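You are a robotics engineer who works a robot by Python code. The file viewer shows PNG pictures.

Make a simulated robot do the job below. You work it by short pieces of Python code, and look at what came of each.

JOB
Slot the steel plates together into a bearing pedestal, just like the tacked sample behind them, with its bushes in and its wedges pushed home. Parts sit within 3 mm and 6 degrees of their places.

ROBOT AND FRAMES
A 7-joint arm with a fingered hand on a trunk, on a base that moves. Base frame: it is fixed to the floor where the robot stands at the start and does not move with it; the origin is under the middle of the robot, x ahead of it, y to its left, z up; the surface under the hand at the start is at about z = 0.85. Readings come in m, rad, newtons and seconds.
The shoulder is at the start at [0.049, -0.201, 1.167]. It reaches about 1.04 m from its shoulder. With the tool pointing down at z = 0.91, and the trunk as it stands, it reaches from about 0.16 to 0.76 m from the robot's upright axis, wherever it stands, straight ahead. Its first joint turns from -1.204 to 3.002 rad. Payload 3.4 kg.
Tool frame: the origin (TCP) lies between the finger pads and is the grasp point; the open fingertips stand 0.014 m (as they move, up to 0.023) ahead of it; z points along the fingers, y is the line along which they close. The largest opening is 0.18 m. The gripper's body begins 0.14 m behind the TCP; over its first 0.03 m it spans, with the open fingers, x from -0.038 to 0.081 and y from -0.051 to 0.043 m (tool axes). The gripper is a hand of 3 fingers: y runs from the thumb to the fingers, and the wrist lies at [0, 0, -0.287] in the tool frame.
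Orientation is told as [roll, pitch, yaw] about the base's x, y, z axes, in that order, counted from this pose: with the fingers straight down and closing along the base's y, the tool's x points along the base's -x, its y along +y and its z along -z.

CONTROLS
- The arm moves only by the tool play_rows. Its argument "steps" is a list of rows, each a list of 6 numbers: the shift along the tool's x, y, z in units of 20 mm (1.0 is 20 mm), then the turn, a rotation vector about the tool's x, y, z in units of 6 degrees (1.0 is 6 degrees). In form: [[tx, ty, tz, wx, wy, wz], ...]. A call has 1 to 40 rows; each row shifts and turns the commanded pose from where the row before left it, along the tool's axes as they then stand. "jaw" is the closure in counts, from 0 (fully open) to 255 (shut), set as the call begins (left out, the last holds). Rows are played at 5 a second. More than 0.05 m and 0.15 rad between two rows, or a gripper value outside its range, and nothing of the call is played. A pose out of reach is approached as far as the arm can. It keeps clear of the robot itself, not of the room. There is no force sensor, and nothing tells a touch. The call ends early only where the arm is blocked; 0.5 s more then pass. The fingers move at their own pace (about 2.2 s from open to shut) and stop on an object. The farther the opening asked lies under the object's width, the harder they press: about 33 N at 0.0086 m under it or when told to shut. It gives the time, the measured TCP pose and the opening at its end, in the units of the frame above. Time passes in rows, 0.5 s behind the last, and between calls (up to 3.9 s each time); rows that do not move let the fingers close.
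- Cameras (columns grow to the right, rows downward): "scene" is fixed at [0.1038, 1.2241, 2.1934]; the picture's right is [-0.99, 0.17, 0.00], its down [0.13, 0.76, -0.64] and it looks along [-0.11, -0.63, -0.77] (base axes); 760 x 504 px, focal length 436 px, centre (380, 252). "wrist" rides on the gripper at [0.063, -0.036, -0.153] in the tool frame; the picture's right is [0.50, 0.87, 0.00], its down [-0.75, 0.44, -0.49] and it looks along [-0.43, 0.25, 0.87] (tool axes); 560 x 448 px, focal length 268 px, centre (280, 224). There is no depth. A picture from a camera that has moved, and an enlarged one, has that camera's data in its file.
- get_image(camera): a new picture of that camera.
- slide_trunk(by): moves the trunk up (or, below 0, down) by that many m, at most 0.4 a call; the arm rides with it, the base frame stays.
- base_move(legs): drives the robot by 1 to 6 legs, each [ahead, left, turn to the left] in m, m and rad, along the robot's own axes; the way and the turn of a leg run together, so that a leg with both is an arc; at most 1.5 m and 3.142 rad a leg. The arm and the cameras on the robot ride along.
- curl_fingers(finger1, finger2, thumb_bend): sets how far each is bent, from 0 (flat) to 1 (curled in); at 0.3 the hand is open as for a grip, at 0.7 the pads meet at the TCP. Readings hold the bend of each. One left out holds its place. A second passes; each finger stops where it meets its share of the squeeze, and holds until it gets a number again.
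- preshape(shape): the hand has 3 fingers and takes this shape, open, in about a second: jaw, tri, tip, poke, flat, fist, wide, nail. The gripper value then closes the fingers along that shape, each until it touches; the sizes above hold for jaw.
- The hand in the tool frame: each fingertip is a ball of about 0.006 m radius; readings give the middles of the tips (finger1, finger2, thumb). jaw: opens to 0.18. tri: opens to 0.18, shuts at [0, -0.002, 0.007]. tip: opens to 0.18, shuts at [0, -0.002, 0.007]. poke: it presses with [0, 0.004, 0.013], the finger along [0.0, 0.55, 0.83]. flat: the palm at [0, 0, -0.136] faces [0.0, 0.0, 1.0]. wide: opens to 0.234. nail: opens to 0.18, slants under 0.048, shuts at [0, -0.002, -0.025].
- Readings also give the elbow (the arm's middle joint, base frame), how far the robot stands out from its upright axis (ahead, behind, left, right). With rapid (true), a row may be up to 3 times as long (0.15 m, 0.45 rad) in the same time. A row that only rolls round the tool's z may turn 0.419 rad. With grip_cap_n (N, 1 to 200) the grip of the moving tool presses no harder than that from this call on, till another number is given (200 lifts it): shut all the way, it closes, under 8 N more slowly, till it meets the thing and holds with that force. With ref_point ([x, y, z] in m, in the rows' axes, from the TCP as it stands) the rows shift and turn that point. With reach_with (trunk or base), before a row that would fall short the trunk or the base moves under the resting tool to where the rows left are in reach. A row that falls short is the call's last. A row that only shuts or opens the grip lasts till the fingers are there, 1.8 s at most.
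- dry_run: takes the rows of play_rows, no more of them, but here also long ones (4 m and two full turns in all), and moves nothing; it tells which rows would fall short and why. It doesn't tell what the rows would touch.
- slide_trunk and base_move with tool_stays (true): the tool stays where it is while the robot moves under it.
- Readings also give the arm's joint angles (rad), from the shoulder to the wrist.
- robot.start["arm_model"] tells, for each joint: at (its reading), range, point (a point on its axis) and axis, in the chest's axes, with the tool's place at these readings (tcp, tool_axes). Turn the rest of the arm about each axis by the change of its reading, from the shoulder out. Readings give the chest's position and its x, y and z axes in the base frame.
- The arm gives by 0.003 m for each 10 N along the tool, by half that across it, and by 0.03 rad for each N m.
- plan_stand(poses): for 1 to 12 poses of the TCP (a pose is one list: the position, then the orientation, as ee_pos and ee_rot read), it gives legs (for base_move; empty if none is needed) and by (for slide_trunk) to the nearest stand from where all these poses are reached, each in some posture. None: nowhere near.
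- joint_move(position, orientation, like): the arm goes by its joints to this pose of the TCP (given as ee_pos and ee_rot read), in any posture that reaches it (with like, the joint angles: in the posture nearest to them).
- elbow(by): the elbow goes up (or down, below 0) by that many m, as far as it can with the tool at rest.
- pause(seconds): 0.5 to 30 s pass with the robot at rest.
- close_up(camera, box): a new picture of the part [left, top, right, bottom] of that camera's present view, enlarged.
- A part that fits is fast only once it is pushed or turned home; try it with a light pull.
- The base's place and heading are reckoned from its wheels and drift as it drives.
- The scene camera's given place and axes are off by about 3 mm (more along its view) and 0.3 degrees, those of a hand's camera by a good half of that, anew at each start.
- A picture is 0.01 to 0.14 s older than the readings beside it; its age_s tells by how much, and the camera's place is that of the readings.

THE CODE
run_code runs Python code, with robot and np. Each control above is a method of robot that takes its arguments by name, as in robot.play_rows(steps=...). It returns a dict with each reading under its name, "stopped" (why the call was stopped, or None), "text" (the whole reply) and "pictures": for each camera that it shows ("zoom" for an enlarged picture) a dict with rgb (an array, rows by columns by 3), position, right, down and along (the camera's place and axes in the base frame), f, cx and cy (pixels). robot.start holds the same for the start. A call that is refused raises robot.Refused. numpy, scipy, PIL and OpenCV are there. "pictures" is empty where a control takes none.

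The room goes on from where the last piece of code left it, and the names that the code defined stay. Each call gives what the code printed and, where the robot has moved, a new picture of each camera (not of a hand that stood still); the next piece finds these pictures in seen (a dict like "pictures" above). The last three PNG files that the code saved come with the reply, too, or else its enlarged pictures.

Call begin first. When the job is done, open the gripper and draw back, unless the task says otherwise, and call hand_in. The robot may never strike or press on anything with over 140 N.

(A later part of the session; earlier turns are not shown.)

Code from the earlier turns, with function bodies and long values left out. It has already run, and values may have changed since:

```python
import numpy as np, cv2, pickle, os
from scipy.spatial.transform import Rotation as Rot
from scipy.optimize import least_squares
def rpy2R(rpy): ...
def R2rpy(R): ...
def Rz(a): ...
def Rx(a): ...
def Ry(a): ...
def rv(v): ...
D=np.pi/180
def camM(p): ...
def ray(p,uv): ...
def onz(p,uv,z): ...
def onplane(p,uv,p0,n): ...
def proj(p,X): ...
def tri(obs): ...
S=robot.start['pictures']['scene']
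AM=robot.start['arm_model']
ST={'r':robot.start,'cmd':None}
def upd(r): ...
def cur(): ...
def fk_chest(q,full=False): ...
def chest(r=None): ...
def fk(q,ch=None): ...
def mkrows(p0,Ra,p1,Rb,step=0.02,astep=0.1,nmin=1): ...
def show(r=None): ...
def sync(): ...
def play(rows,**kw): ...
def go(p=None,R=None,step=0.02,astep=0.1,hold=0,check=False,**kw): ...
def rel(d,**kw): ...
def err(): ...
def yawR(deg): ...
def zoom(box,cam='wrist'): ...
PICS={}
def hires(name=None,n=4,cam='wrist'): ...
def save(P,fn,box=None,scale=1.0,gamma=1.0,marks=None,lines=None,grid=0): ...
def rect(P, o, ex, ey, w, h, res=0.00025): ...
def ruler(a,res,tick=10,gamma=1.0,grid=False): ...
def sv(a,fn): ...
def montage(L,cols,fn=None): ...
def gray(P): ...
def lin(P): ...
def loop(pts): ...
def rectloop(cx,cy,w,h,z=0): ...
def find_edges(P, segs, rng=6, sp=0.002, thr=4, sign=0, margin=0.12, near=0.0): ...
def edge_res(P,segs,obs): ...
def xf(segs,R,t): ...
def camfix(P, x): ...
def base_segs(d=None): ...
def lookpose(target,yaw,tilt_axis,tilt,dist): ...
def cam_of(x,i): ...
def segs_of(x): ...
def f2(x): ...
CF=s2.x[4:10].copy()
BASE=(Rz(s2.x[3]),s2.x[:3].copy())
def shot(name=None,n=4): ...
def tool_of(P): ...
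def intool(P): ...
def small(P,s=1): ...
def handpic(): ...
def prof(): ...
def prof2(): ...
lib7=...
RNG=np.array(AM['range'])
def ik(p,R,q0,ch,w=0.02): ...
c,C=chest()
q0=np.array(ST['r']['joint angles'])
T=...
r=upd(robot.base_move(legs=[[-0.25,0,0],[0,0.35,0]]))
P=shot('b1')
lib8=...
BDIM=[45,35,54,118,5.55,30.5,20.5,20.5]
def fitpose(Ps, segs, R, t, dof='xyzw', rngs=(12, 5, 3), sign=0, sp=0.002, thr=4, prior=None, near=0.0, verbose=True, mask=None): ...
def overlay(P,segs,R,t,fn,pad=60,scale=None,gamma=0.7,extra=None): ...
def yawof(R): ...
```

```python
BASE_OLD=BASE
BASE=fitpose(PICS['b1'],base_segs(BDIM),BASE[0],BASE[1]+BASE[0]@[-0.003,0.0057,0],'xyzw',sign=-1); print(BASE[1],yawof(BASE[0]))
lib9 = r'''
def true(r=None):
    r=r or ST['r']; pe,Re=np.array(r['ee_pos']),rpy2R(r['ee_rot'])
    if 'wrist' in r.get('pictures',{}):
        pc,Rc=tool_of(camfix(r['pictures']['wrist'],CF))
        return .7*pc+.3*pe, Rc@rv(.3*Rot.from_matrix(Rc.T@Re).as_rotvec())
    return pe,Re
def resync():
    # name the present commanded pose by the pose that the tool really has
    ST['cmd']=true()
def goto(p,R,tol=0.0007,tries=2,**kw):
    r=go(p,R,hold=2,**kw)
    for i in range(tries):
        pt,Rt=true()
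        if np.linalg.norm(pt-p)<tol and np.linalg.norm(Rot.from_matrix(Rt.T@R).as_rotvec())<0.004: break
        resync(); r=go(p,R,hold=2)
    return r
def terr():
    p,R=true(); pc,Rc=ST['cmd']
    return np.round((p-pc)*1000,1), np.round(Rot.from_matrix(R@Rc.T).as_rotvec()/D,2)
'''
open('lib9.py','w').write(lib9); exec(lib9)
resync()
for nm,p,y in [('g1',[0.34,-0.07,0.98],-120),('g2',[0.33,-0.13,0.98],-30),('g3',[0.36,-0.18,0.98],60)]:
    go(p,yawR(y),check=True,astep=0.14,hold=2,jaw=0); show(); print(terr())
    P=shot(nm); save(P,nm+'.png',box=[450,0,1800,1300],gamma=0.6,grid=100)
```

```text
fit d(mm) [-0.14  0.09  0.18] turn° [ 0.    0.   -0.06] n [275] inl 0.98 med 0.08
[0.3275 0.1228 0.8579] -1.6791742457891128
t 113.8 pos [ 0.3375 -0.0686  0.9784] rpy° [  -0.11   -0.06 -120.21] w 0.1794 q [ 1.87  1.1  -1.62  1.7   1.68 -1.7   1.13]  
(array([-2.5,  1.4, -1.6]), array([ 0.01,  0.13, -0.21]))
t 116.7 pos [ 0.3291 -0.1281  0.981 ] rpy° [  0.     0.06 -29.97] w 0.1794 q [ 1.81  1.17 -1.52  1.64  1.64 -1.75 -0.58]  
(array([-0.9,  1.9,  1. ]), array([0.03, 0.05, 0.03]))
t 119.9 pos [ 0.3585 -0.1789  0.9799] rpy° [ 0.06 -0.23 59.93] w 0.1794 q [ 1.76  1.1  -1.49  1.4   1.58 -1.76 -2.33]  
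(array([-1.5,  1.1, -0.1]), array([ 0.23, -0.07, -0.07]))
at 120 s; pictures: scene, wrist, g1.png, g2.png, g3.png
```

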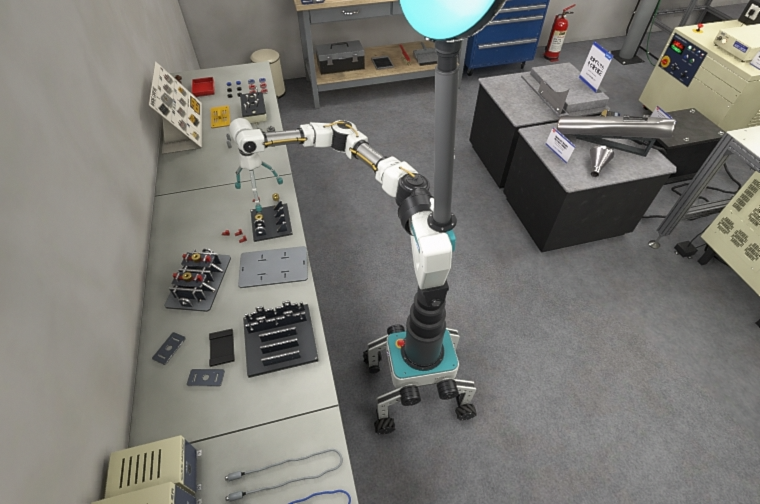

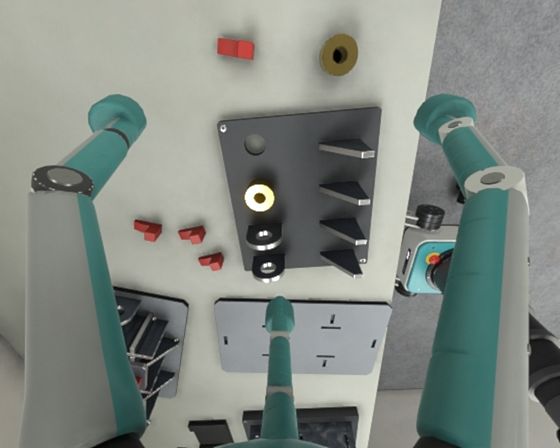

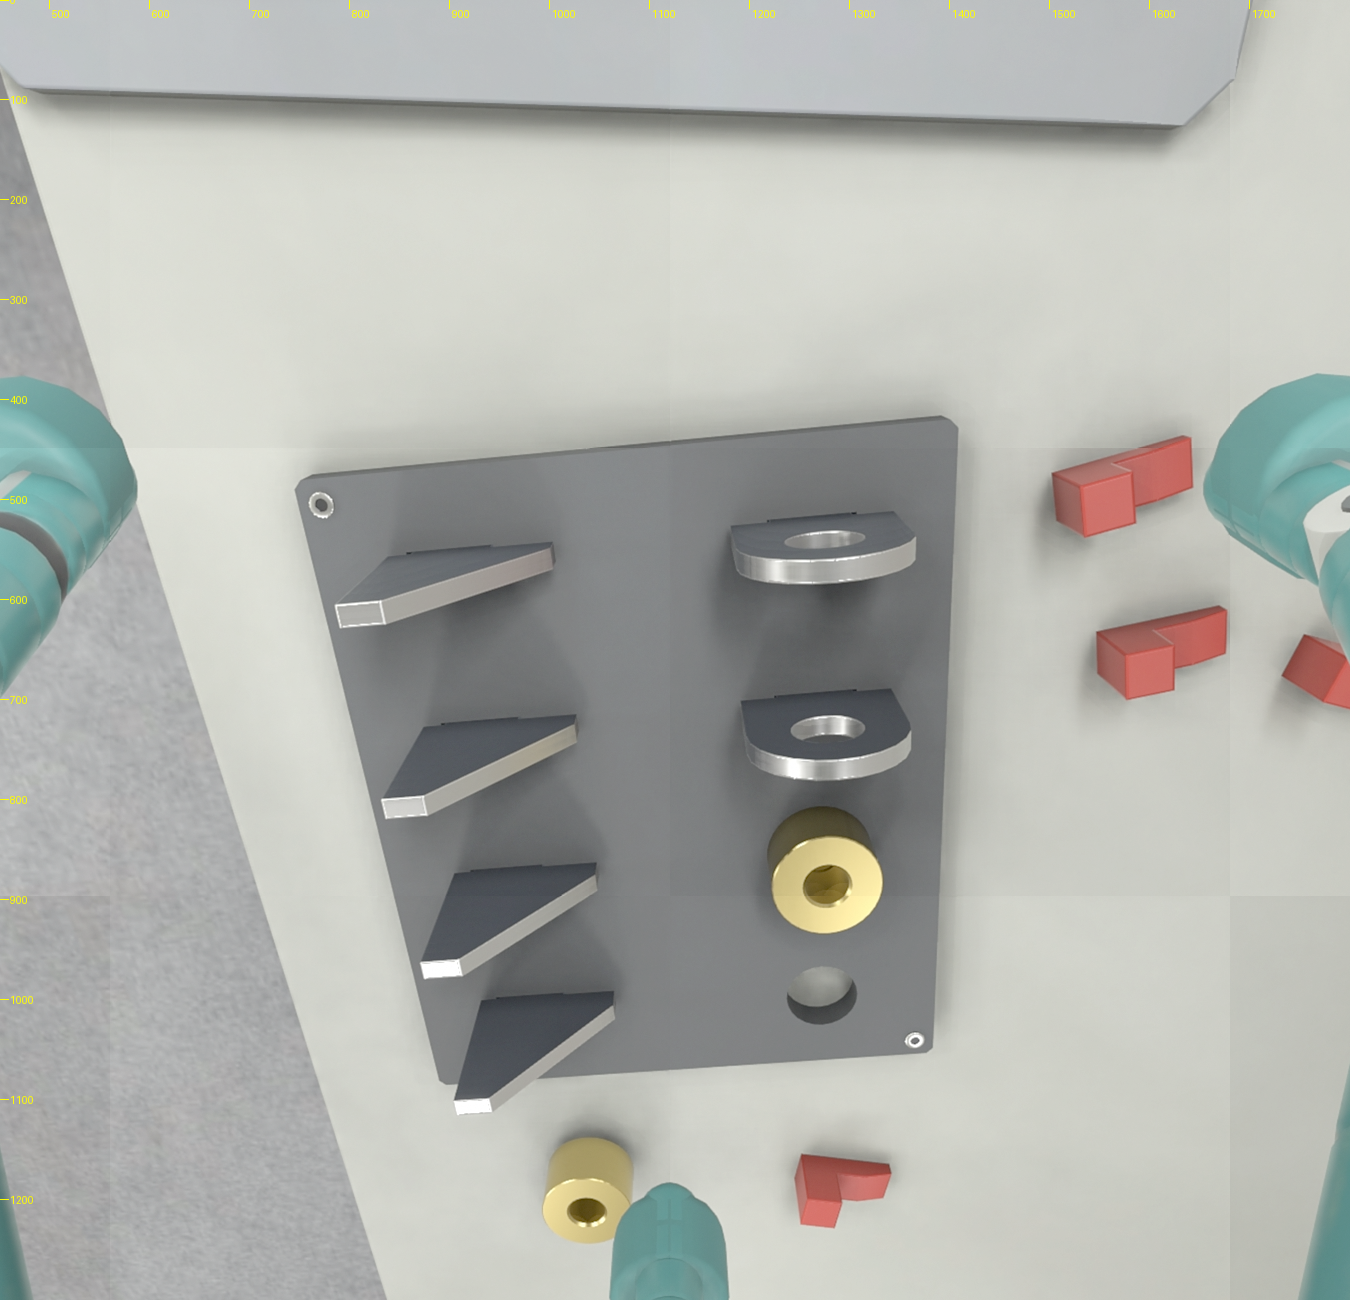

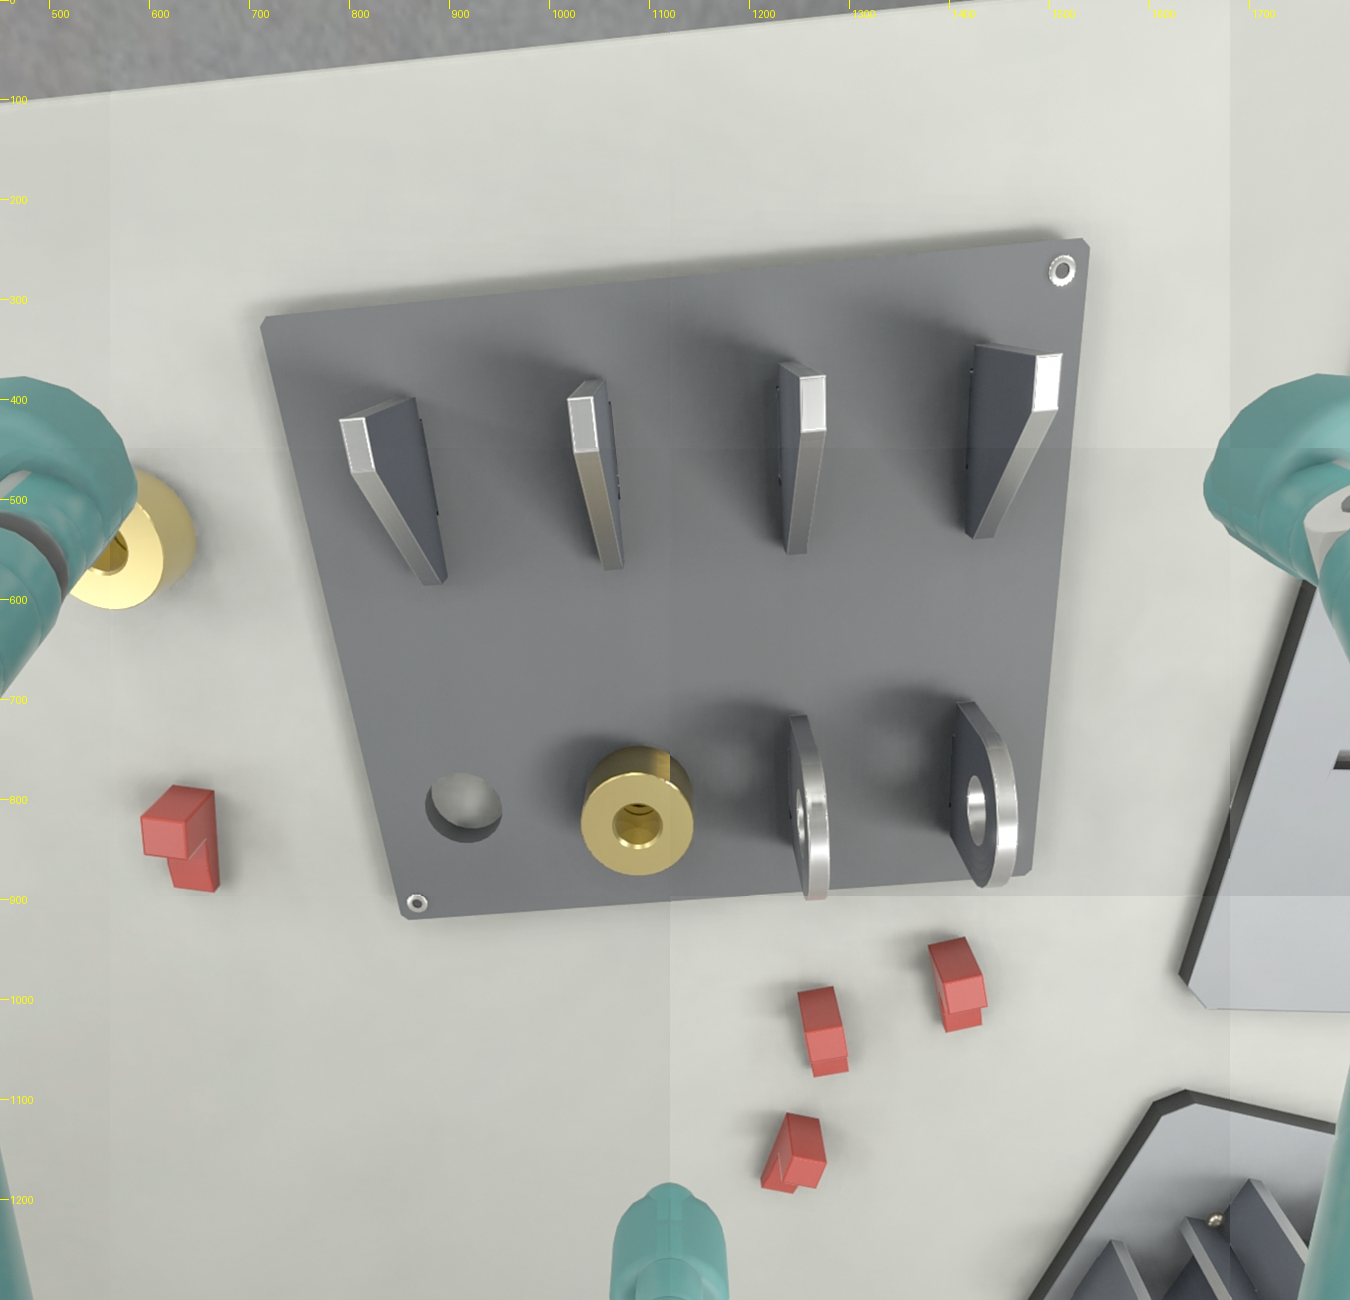

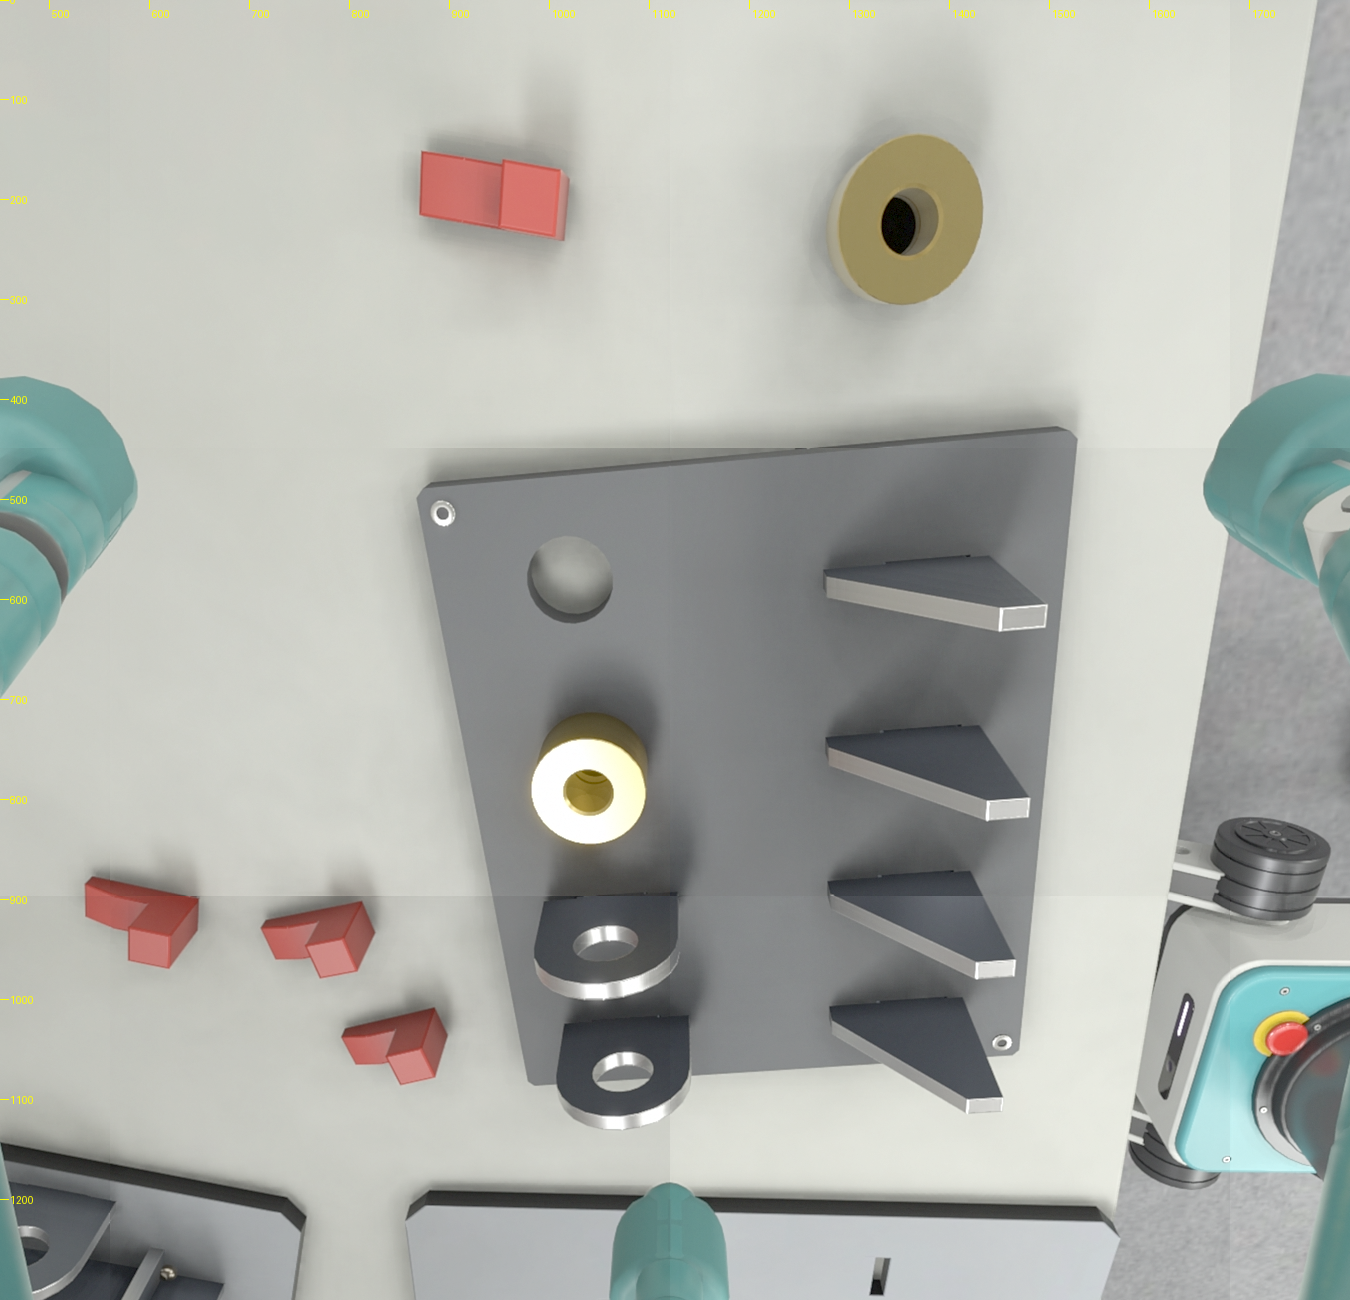

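```python
def T3(**kw):
    X,e=tri([(PICS[k],(v[0]+450,v[1])) for k,v in kw.items()]); return X,e
pts={'G1':dict(g1=(361,614),g2=(1046.5,382.5),g3=(984.5,1104.5)),'G2':dict(g1=(404.5,807),g2=(812.5,403),g3=(995,968)),
'G3':dict(g1=(441.5,969),g2=(583,424),g3=(1007,808)),'G4':dict(g1=(473,1106),g2=(356.5,445),g3=(1023,617)),
'sc1':dict(g1=(321,505),g2=(1062,270),g3=(1002,1042)),'sc2':dict(g1=(915,1040),g2=(417,903),g3=(442,513)),
'B1':dict(g1=(827,885),g2=(637,825),g3=(589,791)),'B2':dict(g1=(587,1210),g3=(910,220)),'hole':dict(g1=(822,995),g2=(464,807),g3=(570,579))}
PT={}
for k,v in pts.items():
    X,e=T3(**v); PT[k]=X; print(k,X,e)
ey=PT['G1']-PT['G4']; print(np.linalg.norm(ey)/3); ey[2]=0; ey/=np.linalg.norm(ey); ex=np.cross(ey,[0,0,1]); RS=np.c_[ex,ey,[0,0,1]]; print(yawof(RS))
for k in PT: print(k,RS.T@(PT[k]-PT['G1'])*1000)
o=PT['G1']+ex*0.045; o[2]=0.885
a=ruler(rect(PICS['g3'],o-ey*0.0025,ex,[0,0,-1],0.14,0.07,0.000125),0.000125,5,gamma=0.6,grid=True)
b=ruler(rect(PICS['g1'],o-ey*0.04+ey*0.0025,ex,[0,0,-1],0.14,0.07,0.000125),0.000125,5,gamma=0.6,grid=True)
montage([a,b],1,'v.png')
```

```text
G1 [ 0.2717 -0.0558  0.9055] [0.67, 0.47, 0.32]
G2 [ 0.2754 -0.101   0.9054] [0.79, 0.45, 0.38]
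G3 [ 0.2792 -0.1461  0.9055] [0.86, 0.42, 0.47]
G4 [ 0.283  -0.1913  0.9055] [0.87, 0.61, 0.32]
sc1 [ 0.252  -0.0412  0.8581] [0.8, 0.54, 0.41]
sc2 [ 0.4152 -0.2043  0.8586] [0.96, 0.48, 0.49]
B1 [ 0.3803 -0.1377  0.8773] [0.88, 0.68, 0.27]
B2 [ 0.3085 -0.2652  0.8712] [0.62, 0.62]
hole [ 0.3845 -0.1879  0.857 ] [0.81, 0.46, 0.39]
0.045323205277590047
4.749049754049856
G1 [0. 0. 0.]
G2 [ -0.0679 -45.3439  -0.118 ]
G3 [  0.0169 -90.6585  -0.0219]
G4 [  -0.     -135.9696    0.0313]
sc1 [-18.4648  16.1505 -47.4403]
sc2 [ 130.6652 -159.9102  -46.907 ]
B1 [101.3919 -90.6328 -28.2433]
B2 [  19.35   -211.716   -34.3333]
hole [ 101.4922 -140.944   -48.4939]
at 120 s; pictures: v.png
```

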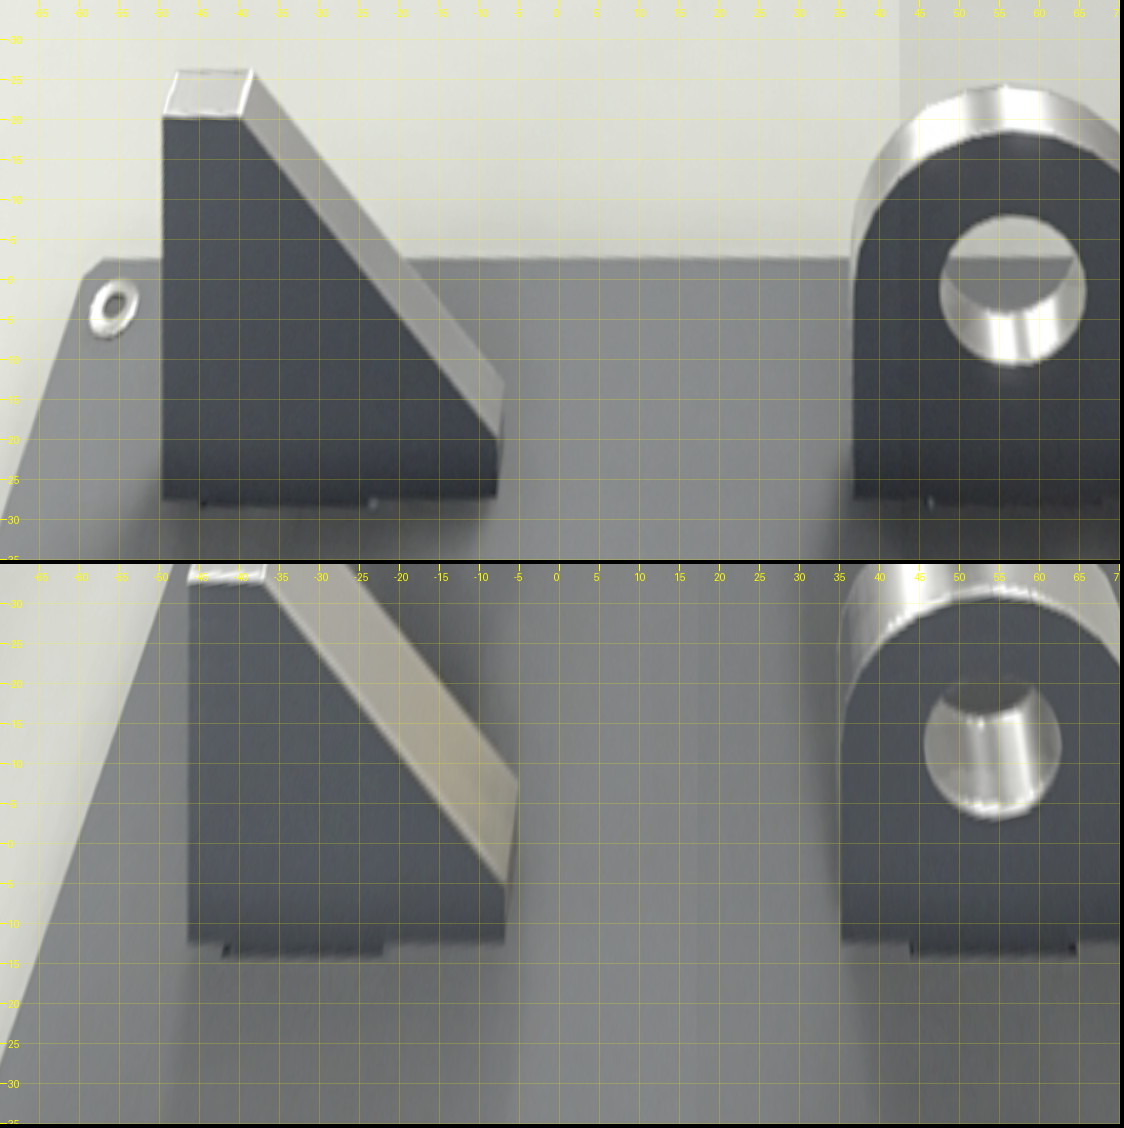

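```python
Rb,tb=BASE
a=ruler(rect(PICS['g3'],tb+Rb@[0.1,-0.085,0],Rb[:,0],[0,0,-1],0.1,0.03,0.0001),0.0001,2,gamma=0.6)
b=ruler(rect(PICS['g1'],PT['B2'],[1,0,0],[0,0,-1],0.06,0.07,0.0001),0.0001,5,gamma=0.8)
uv=proj(S,PT['B2']); z=zoom([uv[0]-25,uv[1]-15,uv[0]+25,uv[1]+15],'scene')
montage([a,b,z['rgb']],1,'v.png')
```

```text
at 120 s; pictures: none, as the robot has not moved
```

View /workdir/runs/start0/v.png

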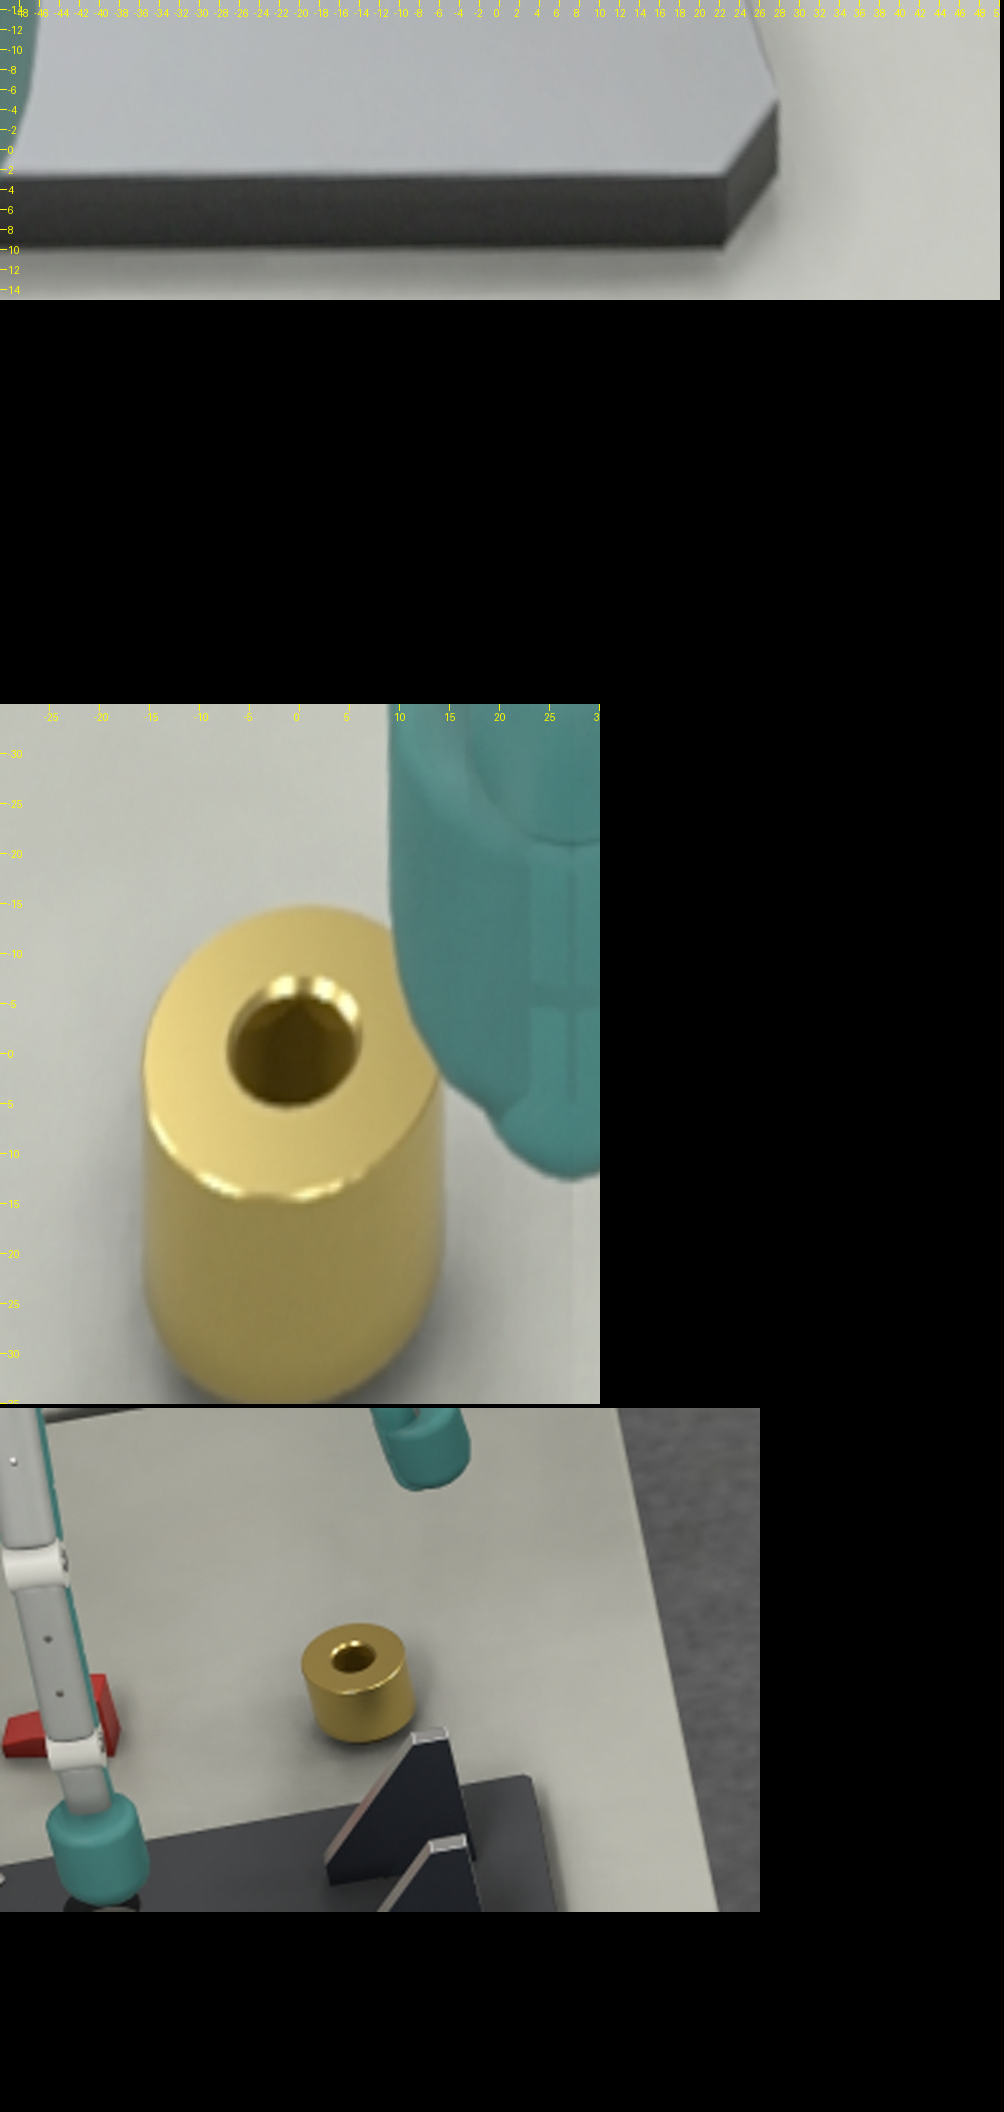

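```python
print(T3(g1=(1053,474),g2=(965,937)),T3(g2=(929,946),g3=(433,1009)))
print(T3(g1=(1097,632),g2=(833,987)),T3(g2=(798,993),g3=(362,903)))
print('head top',T3(g1=(1108,502),g2=(966,993),g3=(411,1066)),T3(g1=(1148,671),g2=(827,1042),g3=(332,957)),T3(g1=(821,1213),g2=(164,837),g3=(531,198)))
go([0.36,0.0,1.03],yawR(20),astep=0.14,step=0.03)
for nm,p,y in [('r1',[0.32,0.36,1.0],60),('r2',[0.30,0.44,1.01],-20),('r3',[0.32,0.51,1.0],-115)]:
  try:
    if nm=='r1': go([0.32,0.3,1.03],yawR(y),check=True,astep=0.14,step=0.03)
    go(p,yawR(y),check=True,astep=0.14,hold=2); show(); print(terr())
    P=shot(nm); save(P,nm+'.png',box=[450,0,1800,1300],gamma=0.6,grid=100)
  except RuntimeError as e: print(e)
```

```text
(array([ 0.4327, -0.0362,  0.8497]), [0.42, 0.42]) (array([ 0.4372, -0.0469,  0.8483]), [0.13, 0.13])
(array([ 0.4514, -0.0761,  0.8496]), [0.64, 0.64]) (array([ 0.4545, -0.0875,  0.8492]), [0.15, 0.15])
head top (array([ 0.4405, -0.0397,  0.8689]), [0.62, 0.47, 0.22]) (array([ 0.4588, -0.0804,  0.869 ]), [0.84, 0.5, 0.43]) (array([ 0.3879, -0.269 ,  0.8694]), [0.82, 0.49, 0.34])
t 126.2 pos [0.3192 0.3612 1.0006] rpy° [-0.06  0.11 59.76] w 0.1794 q [ 1.82  0.38 -1.44  1.77  1.75 -1.73 -1.21]  
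(array([-0.8,  1.2,  0.6]), array([-0.13,  0.01, -0.24]))
t 128.8 pos [0.2971 0.4412 1.0086] rpy° [ -0.23  -0.34 -20.28] w 0.1794 q [ 1.94  0.21 -1.53  1.7   1.84 -1.64  0.27]  
(array([-2.9,  1.2, -1.4]), array([-0.33, -0.24, -0.28]))
t 132.2 pos [0.3206 0.511  1.    ] rpy° [   0.06   -0.11 -115.39] w 0.1794 q [ 1.98  0.01 -1.66  1.44  1.9  -1.53  1.85]  
(array([ 0.6,  1. , -0. ]), array([-0.13, -0.  , -0.39]))
at 132 s; pictures: scene, wrist, r1.png, r2.png, r3.png
```

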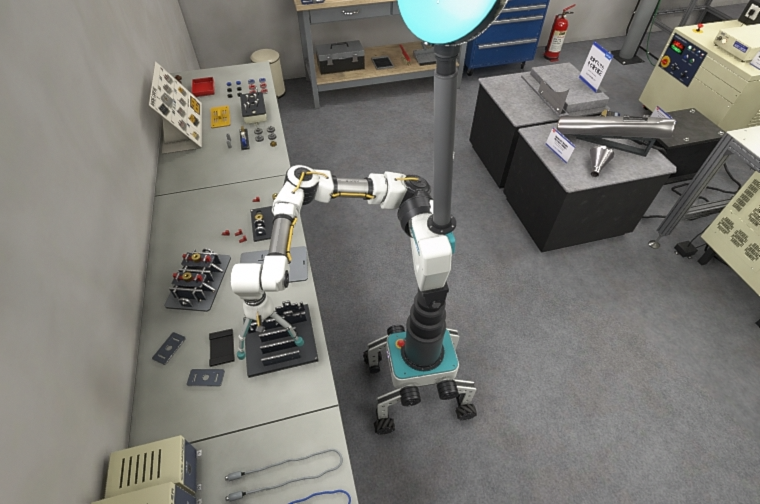

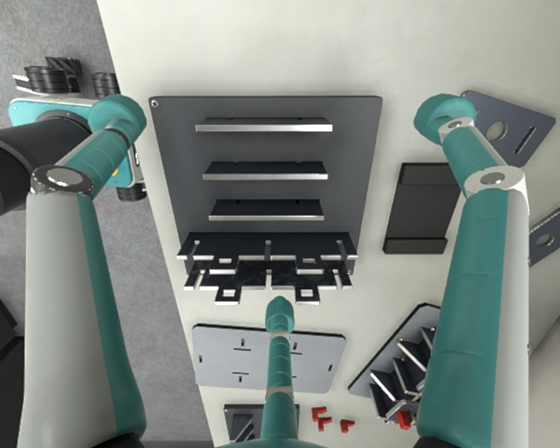

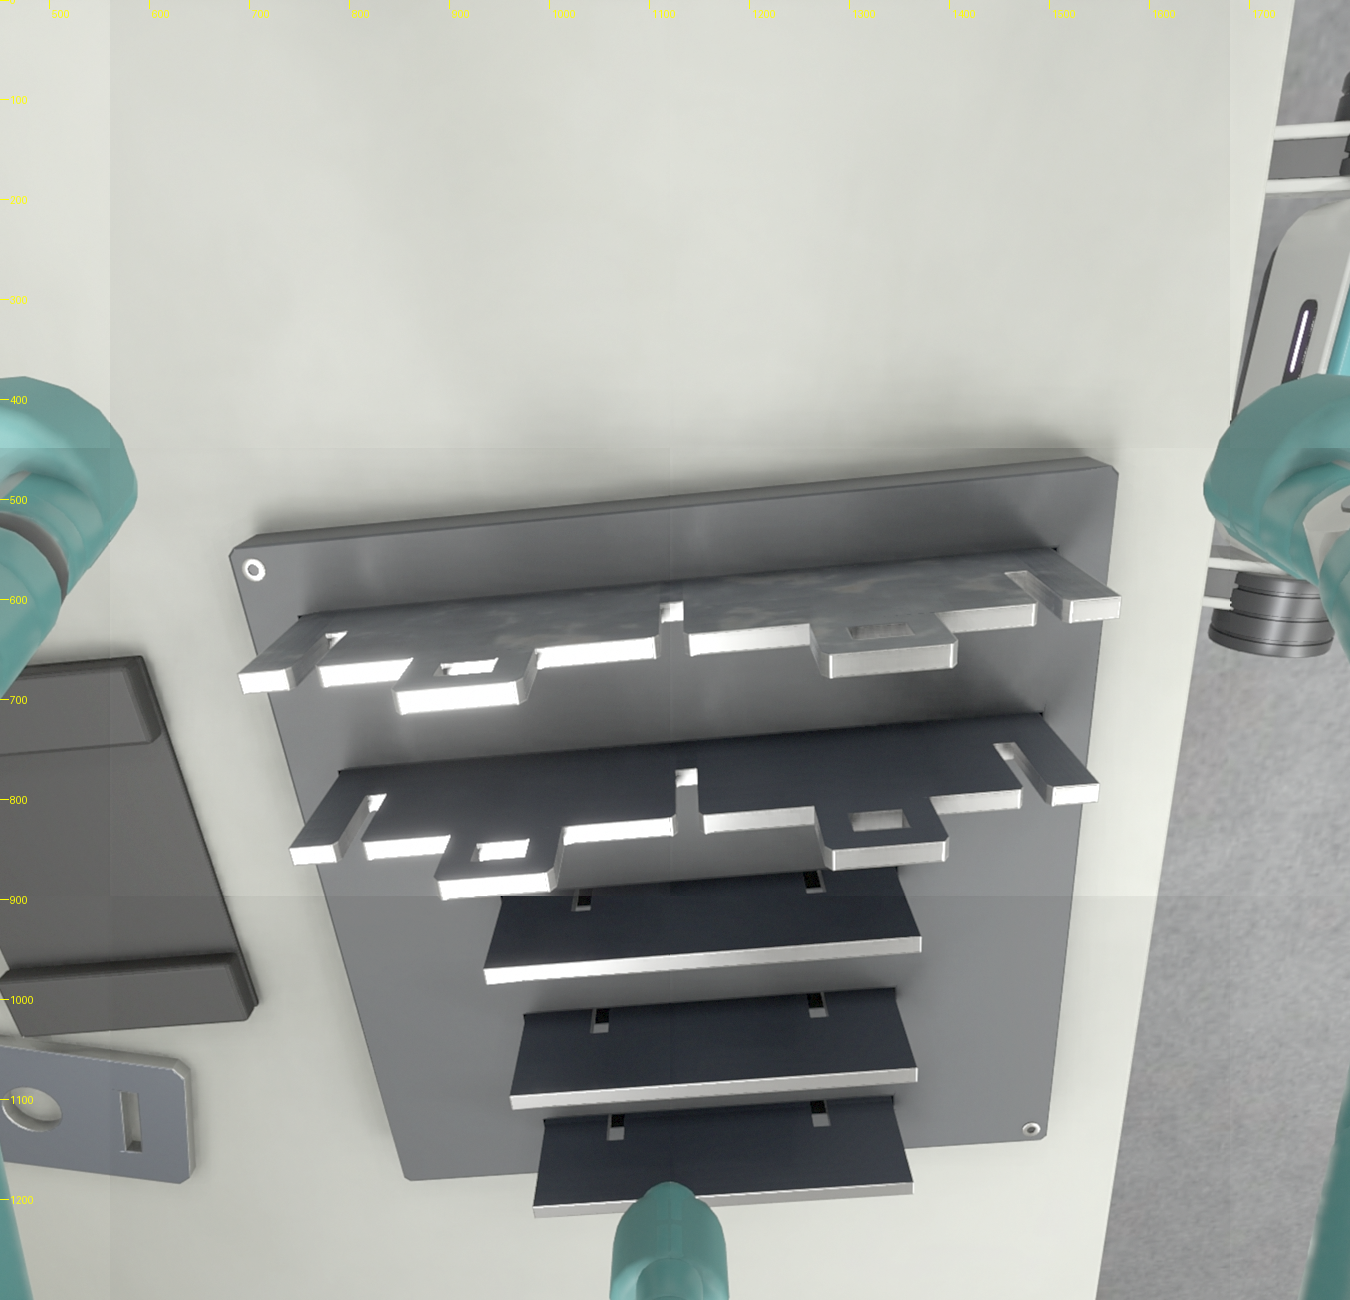

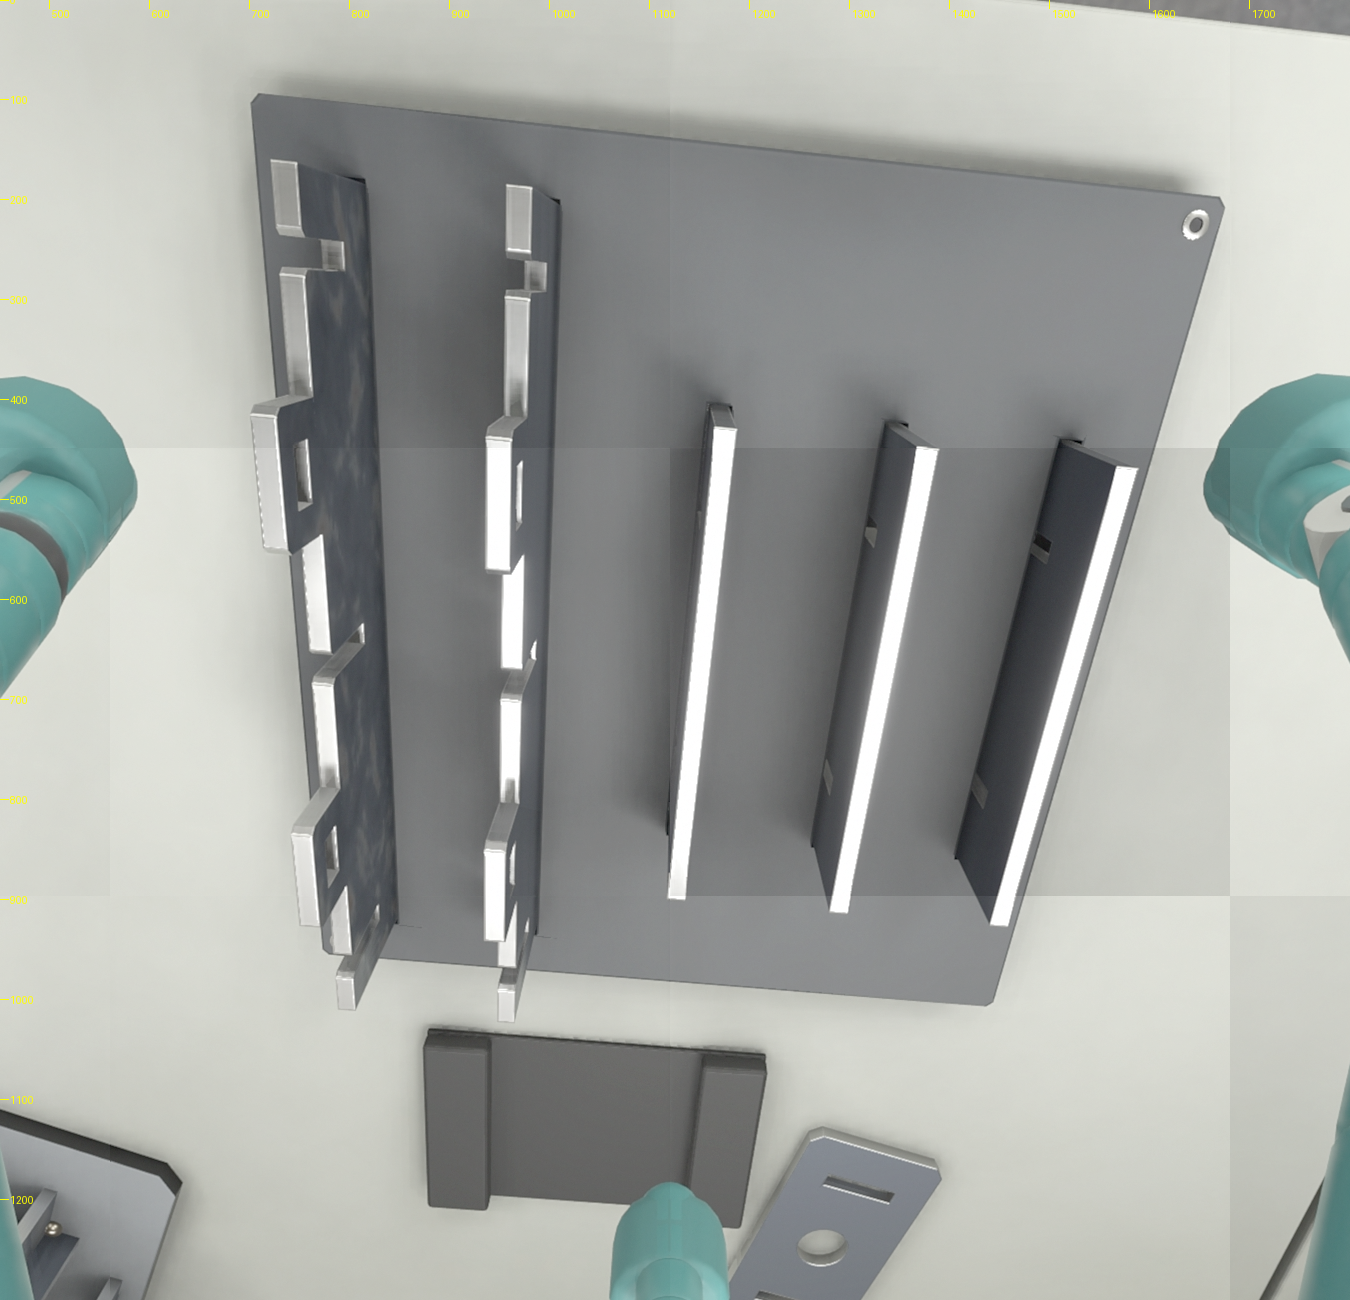

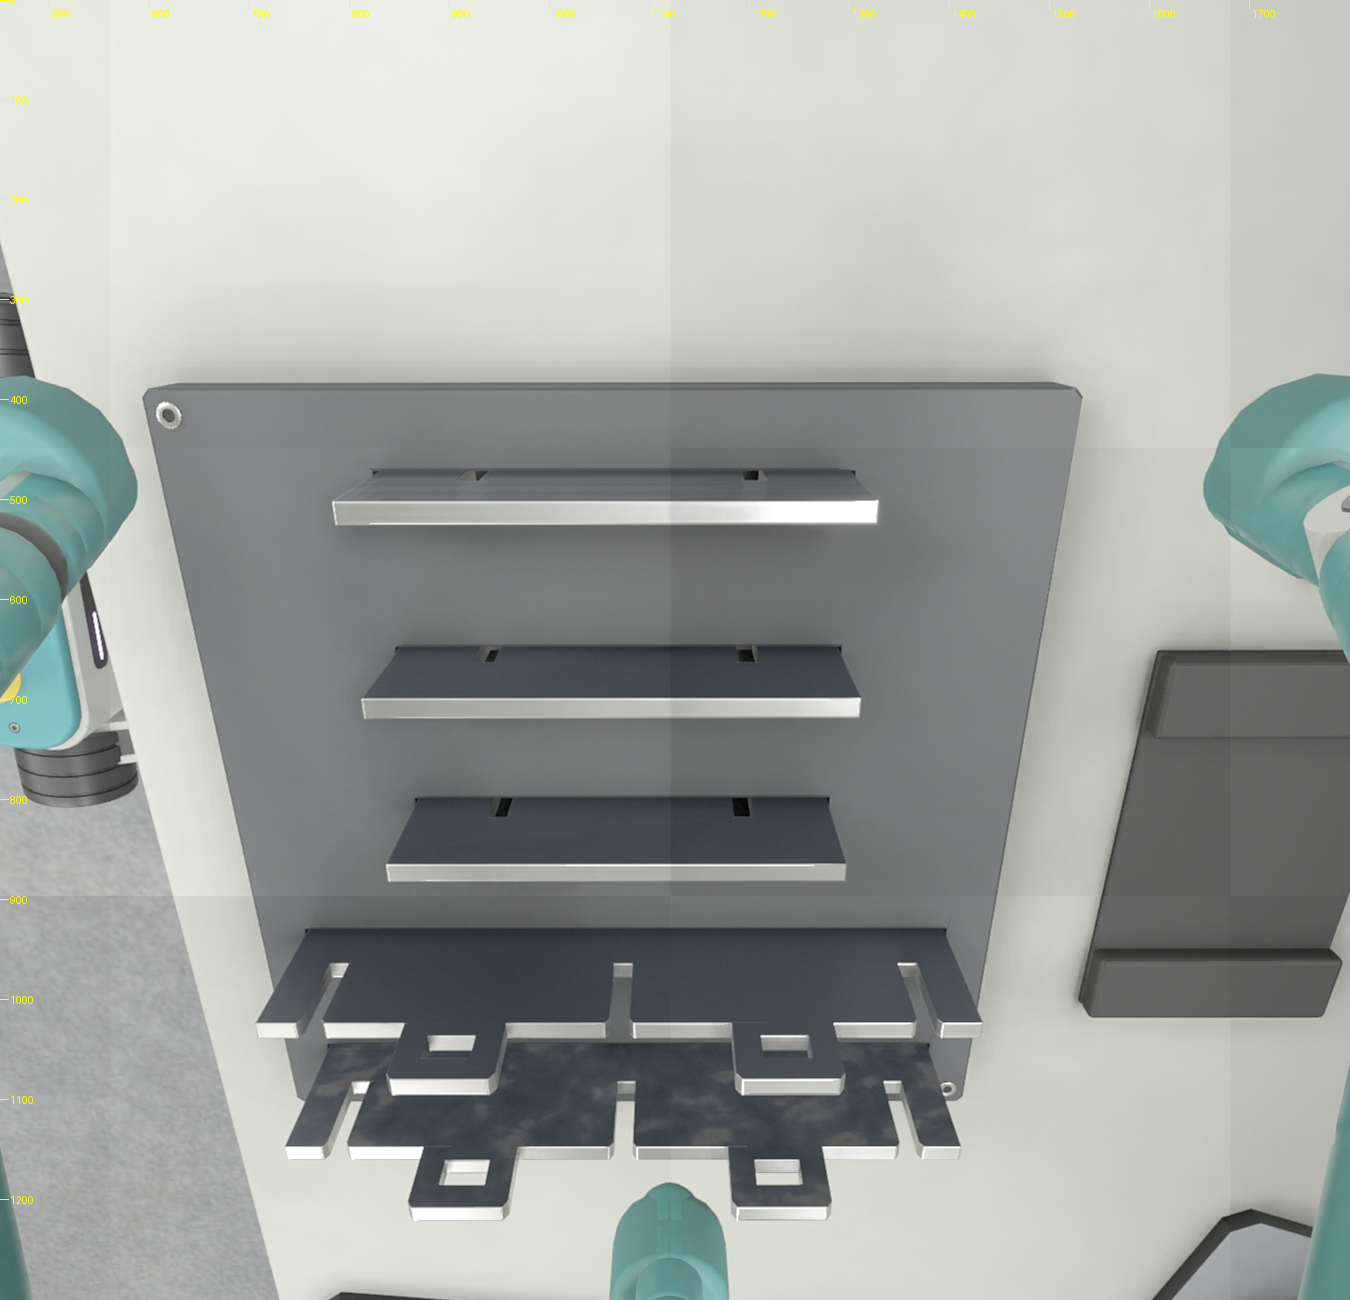

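```python
pts={'C1':(dict(r1=(920,944),r2=(725,428),r3=(388,872)),dict(r1=(486,976),r2=(676,899),r3=(845,872))),
'C2':(dict(r1=(917,1075),r2=(927,448),r3=(363,708)),dict(r1=(511,1102),r2=(839,912),r3=(860,707))),
'C3':(dict(r1=(912,1188),r2=(1126,468),r3=(334,513)),dict(r1=(534,1212),r2=(999,925),r3=(877,512))),
'WA':(dict(r1=(1120,606),r2=(284,161),r3=(286,1153)),dict(r1=(241,684),r2=(347,1008),r3=(960,1153))),
'WB':(dict(r1=(1097,792),r2=(519,185),r3=(257,1030)),dict(r1=(292,856),r2=(506,1021),r3=(981,1030)))}
for k,(a,b) in pts.items():
    A,e=T3(**a); B,e2=T3(**b); PT[k]=(A+B)/2; print(k,PT[k],np.linalg.norm(B-A),np.arctan2(*(B-A)[1::-1])/D,(B-A)[2],e,e2)
print(T3(r1=(1031,1129),r2=(1196,224),r3=(168,415)),T3(r1=(253,570),r3=(947,1088)))
RL=Rz(4.75*D)
a=ruler(rect(PICS['r3'],PT['WB']+RL[:,1]*0.0025-[0,0,0.01],RL[:,0],[0,0,-1],0.21,0.09,0.000125),0.000125,5,gamma=0.6,grid=True)
b=ruler(rect(PICS['r1'],PT['C3']-RL[:,1]*0.0025-[0,0,0.01],RL[:,0],[0,0,-1],0.21,0.09,0.000125),0.000125,5,gamma=0.6,grid=True)
montage([a,b],1,'v.png')
```

```text
C1 [0.3115 0.4491 0.9055] 0.12090876513119254 4.736311026214226 4.071352117052118e-05 [0.63, 0.69, 0.48] [0.45, 0.87, 0.54]
C2 [0.3078 0.4945 0.9055] 0.12118117602712473 4.832225970682335 -0.0005383792977551316 [0.59, 0.63, 0.42] [0.63, 1.06, 0.63]
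C3 [0.304  0.5398 0.9055] 0.12090001573458677 4.847255493461647 -0.00035928594253786805 [0.91, 0.71, 0.56] [0.66, 1.02, 0.58]
WA [0.3189 0.3584 0.9138] 0.20192232126080326 4.762988736463643 0.000125553725756955 [0.51, 0.68, 0.55] [0.37, 0.99, 0.7]
WB [0.3152 0.4037 0.9136] 0.20195909877426055 4.713400626456748 3.444149513520678e-05 [0.77, 0.74, 0.59] [0.49, 1.0, 0.64]
(array([0.1926, 0.5469, 0.865 ]), [0.87, 0.9, 0.54]) (array([0.4304, 0.3511, 0.865 ]), [0.17, 0.17])
at 132 s; pictures: v.png
```

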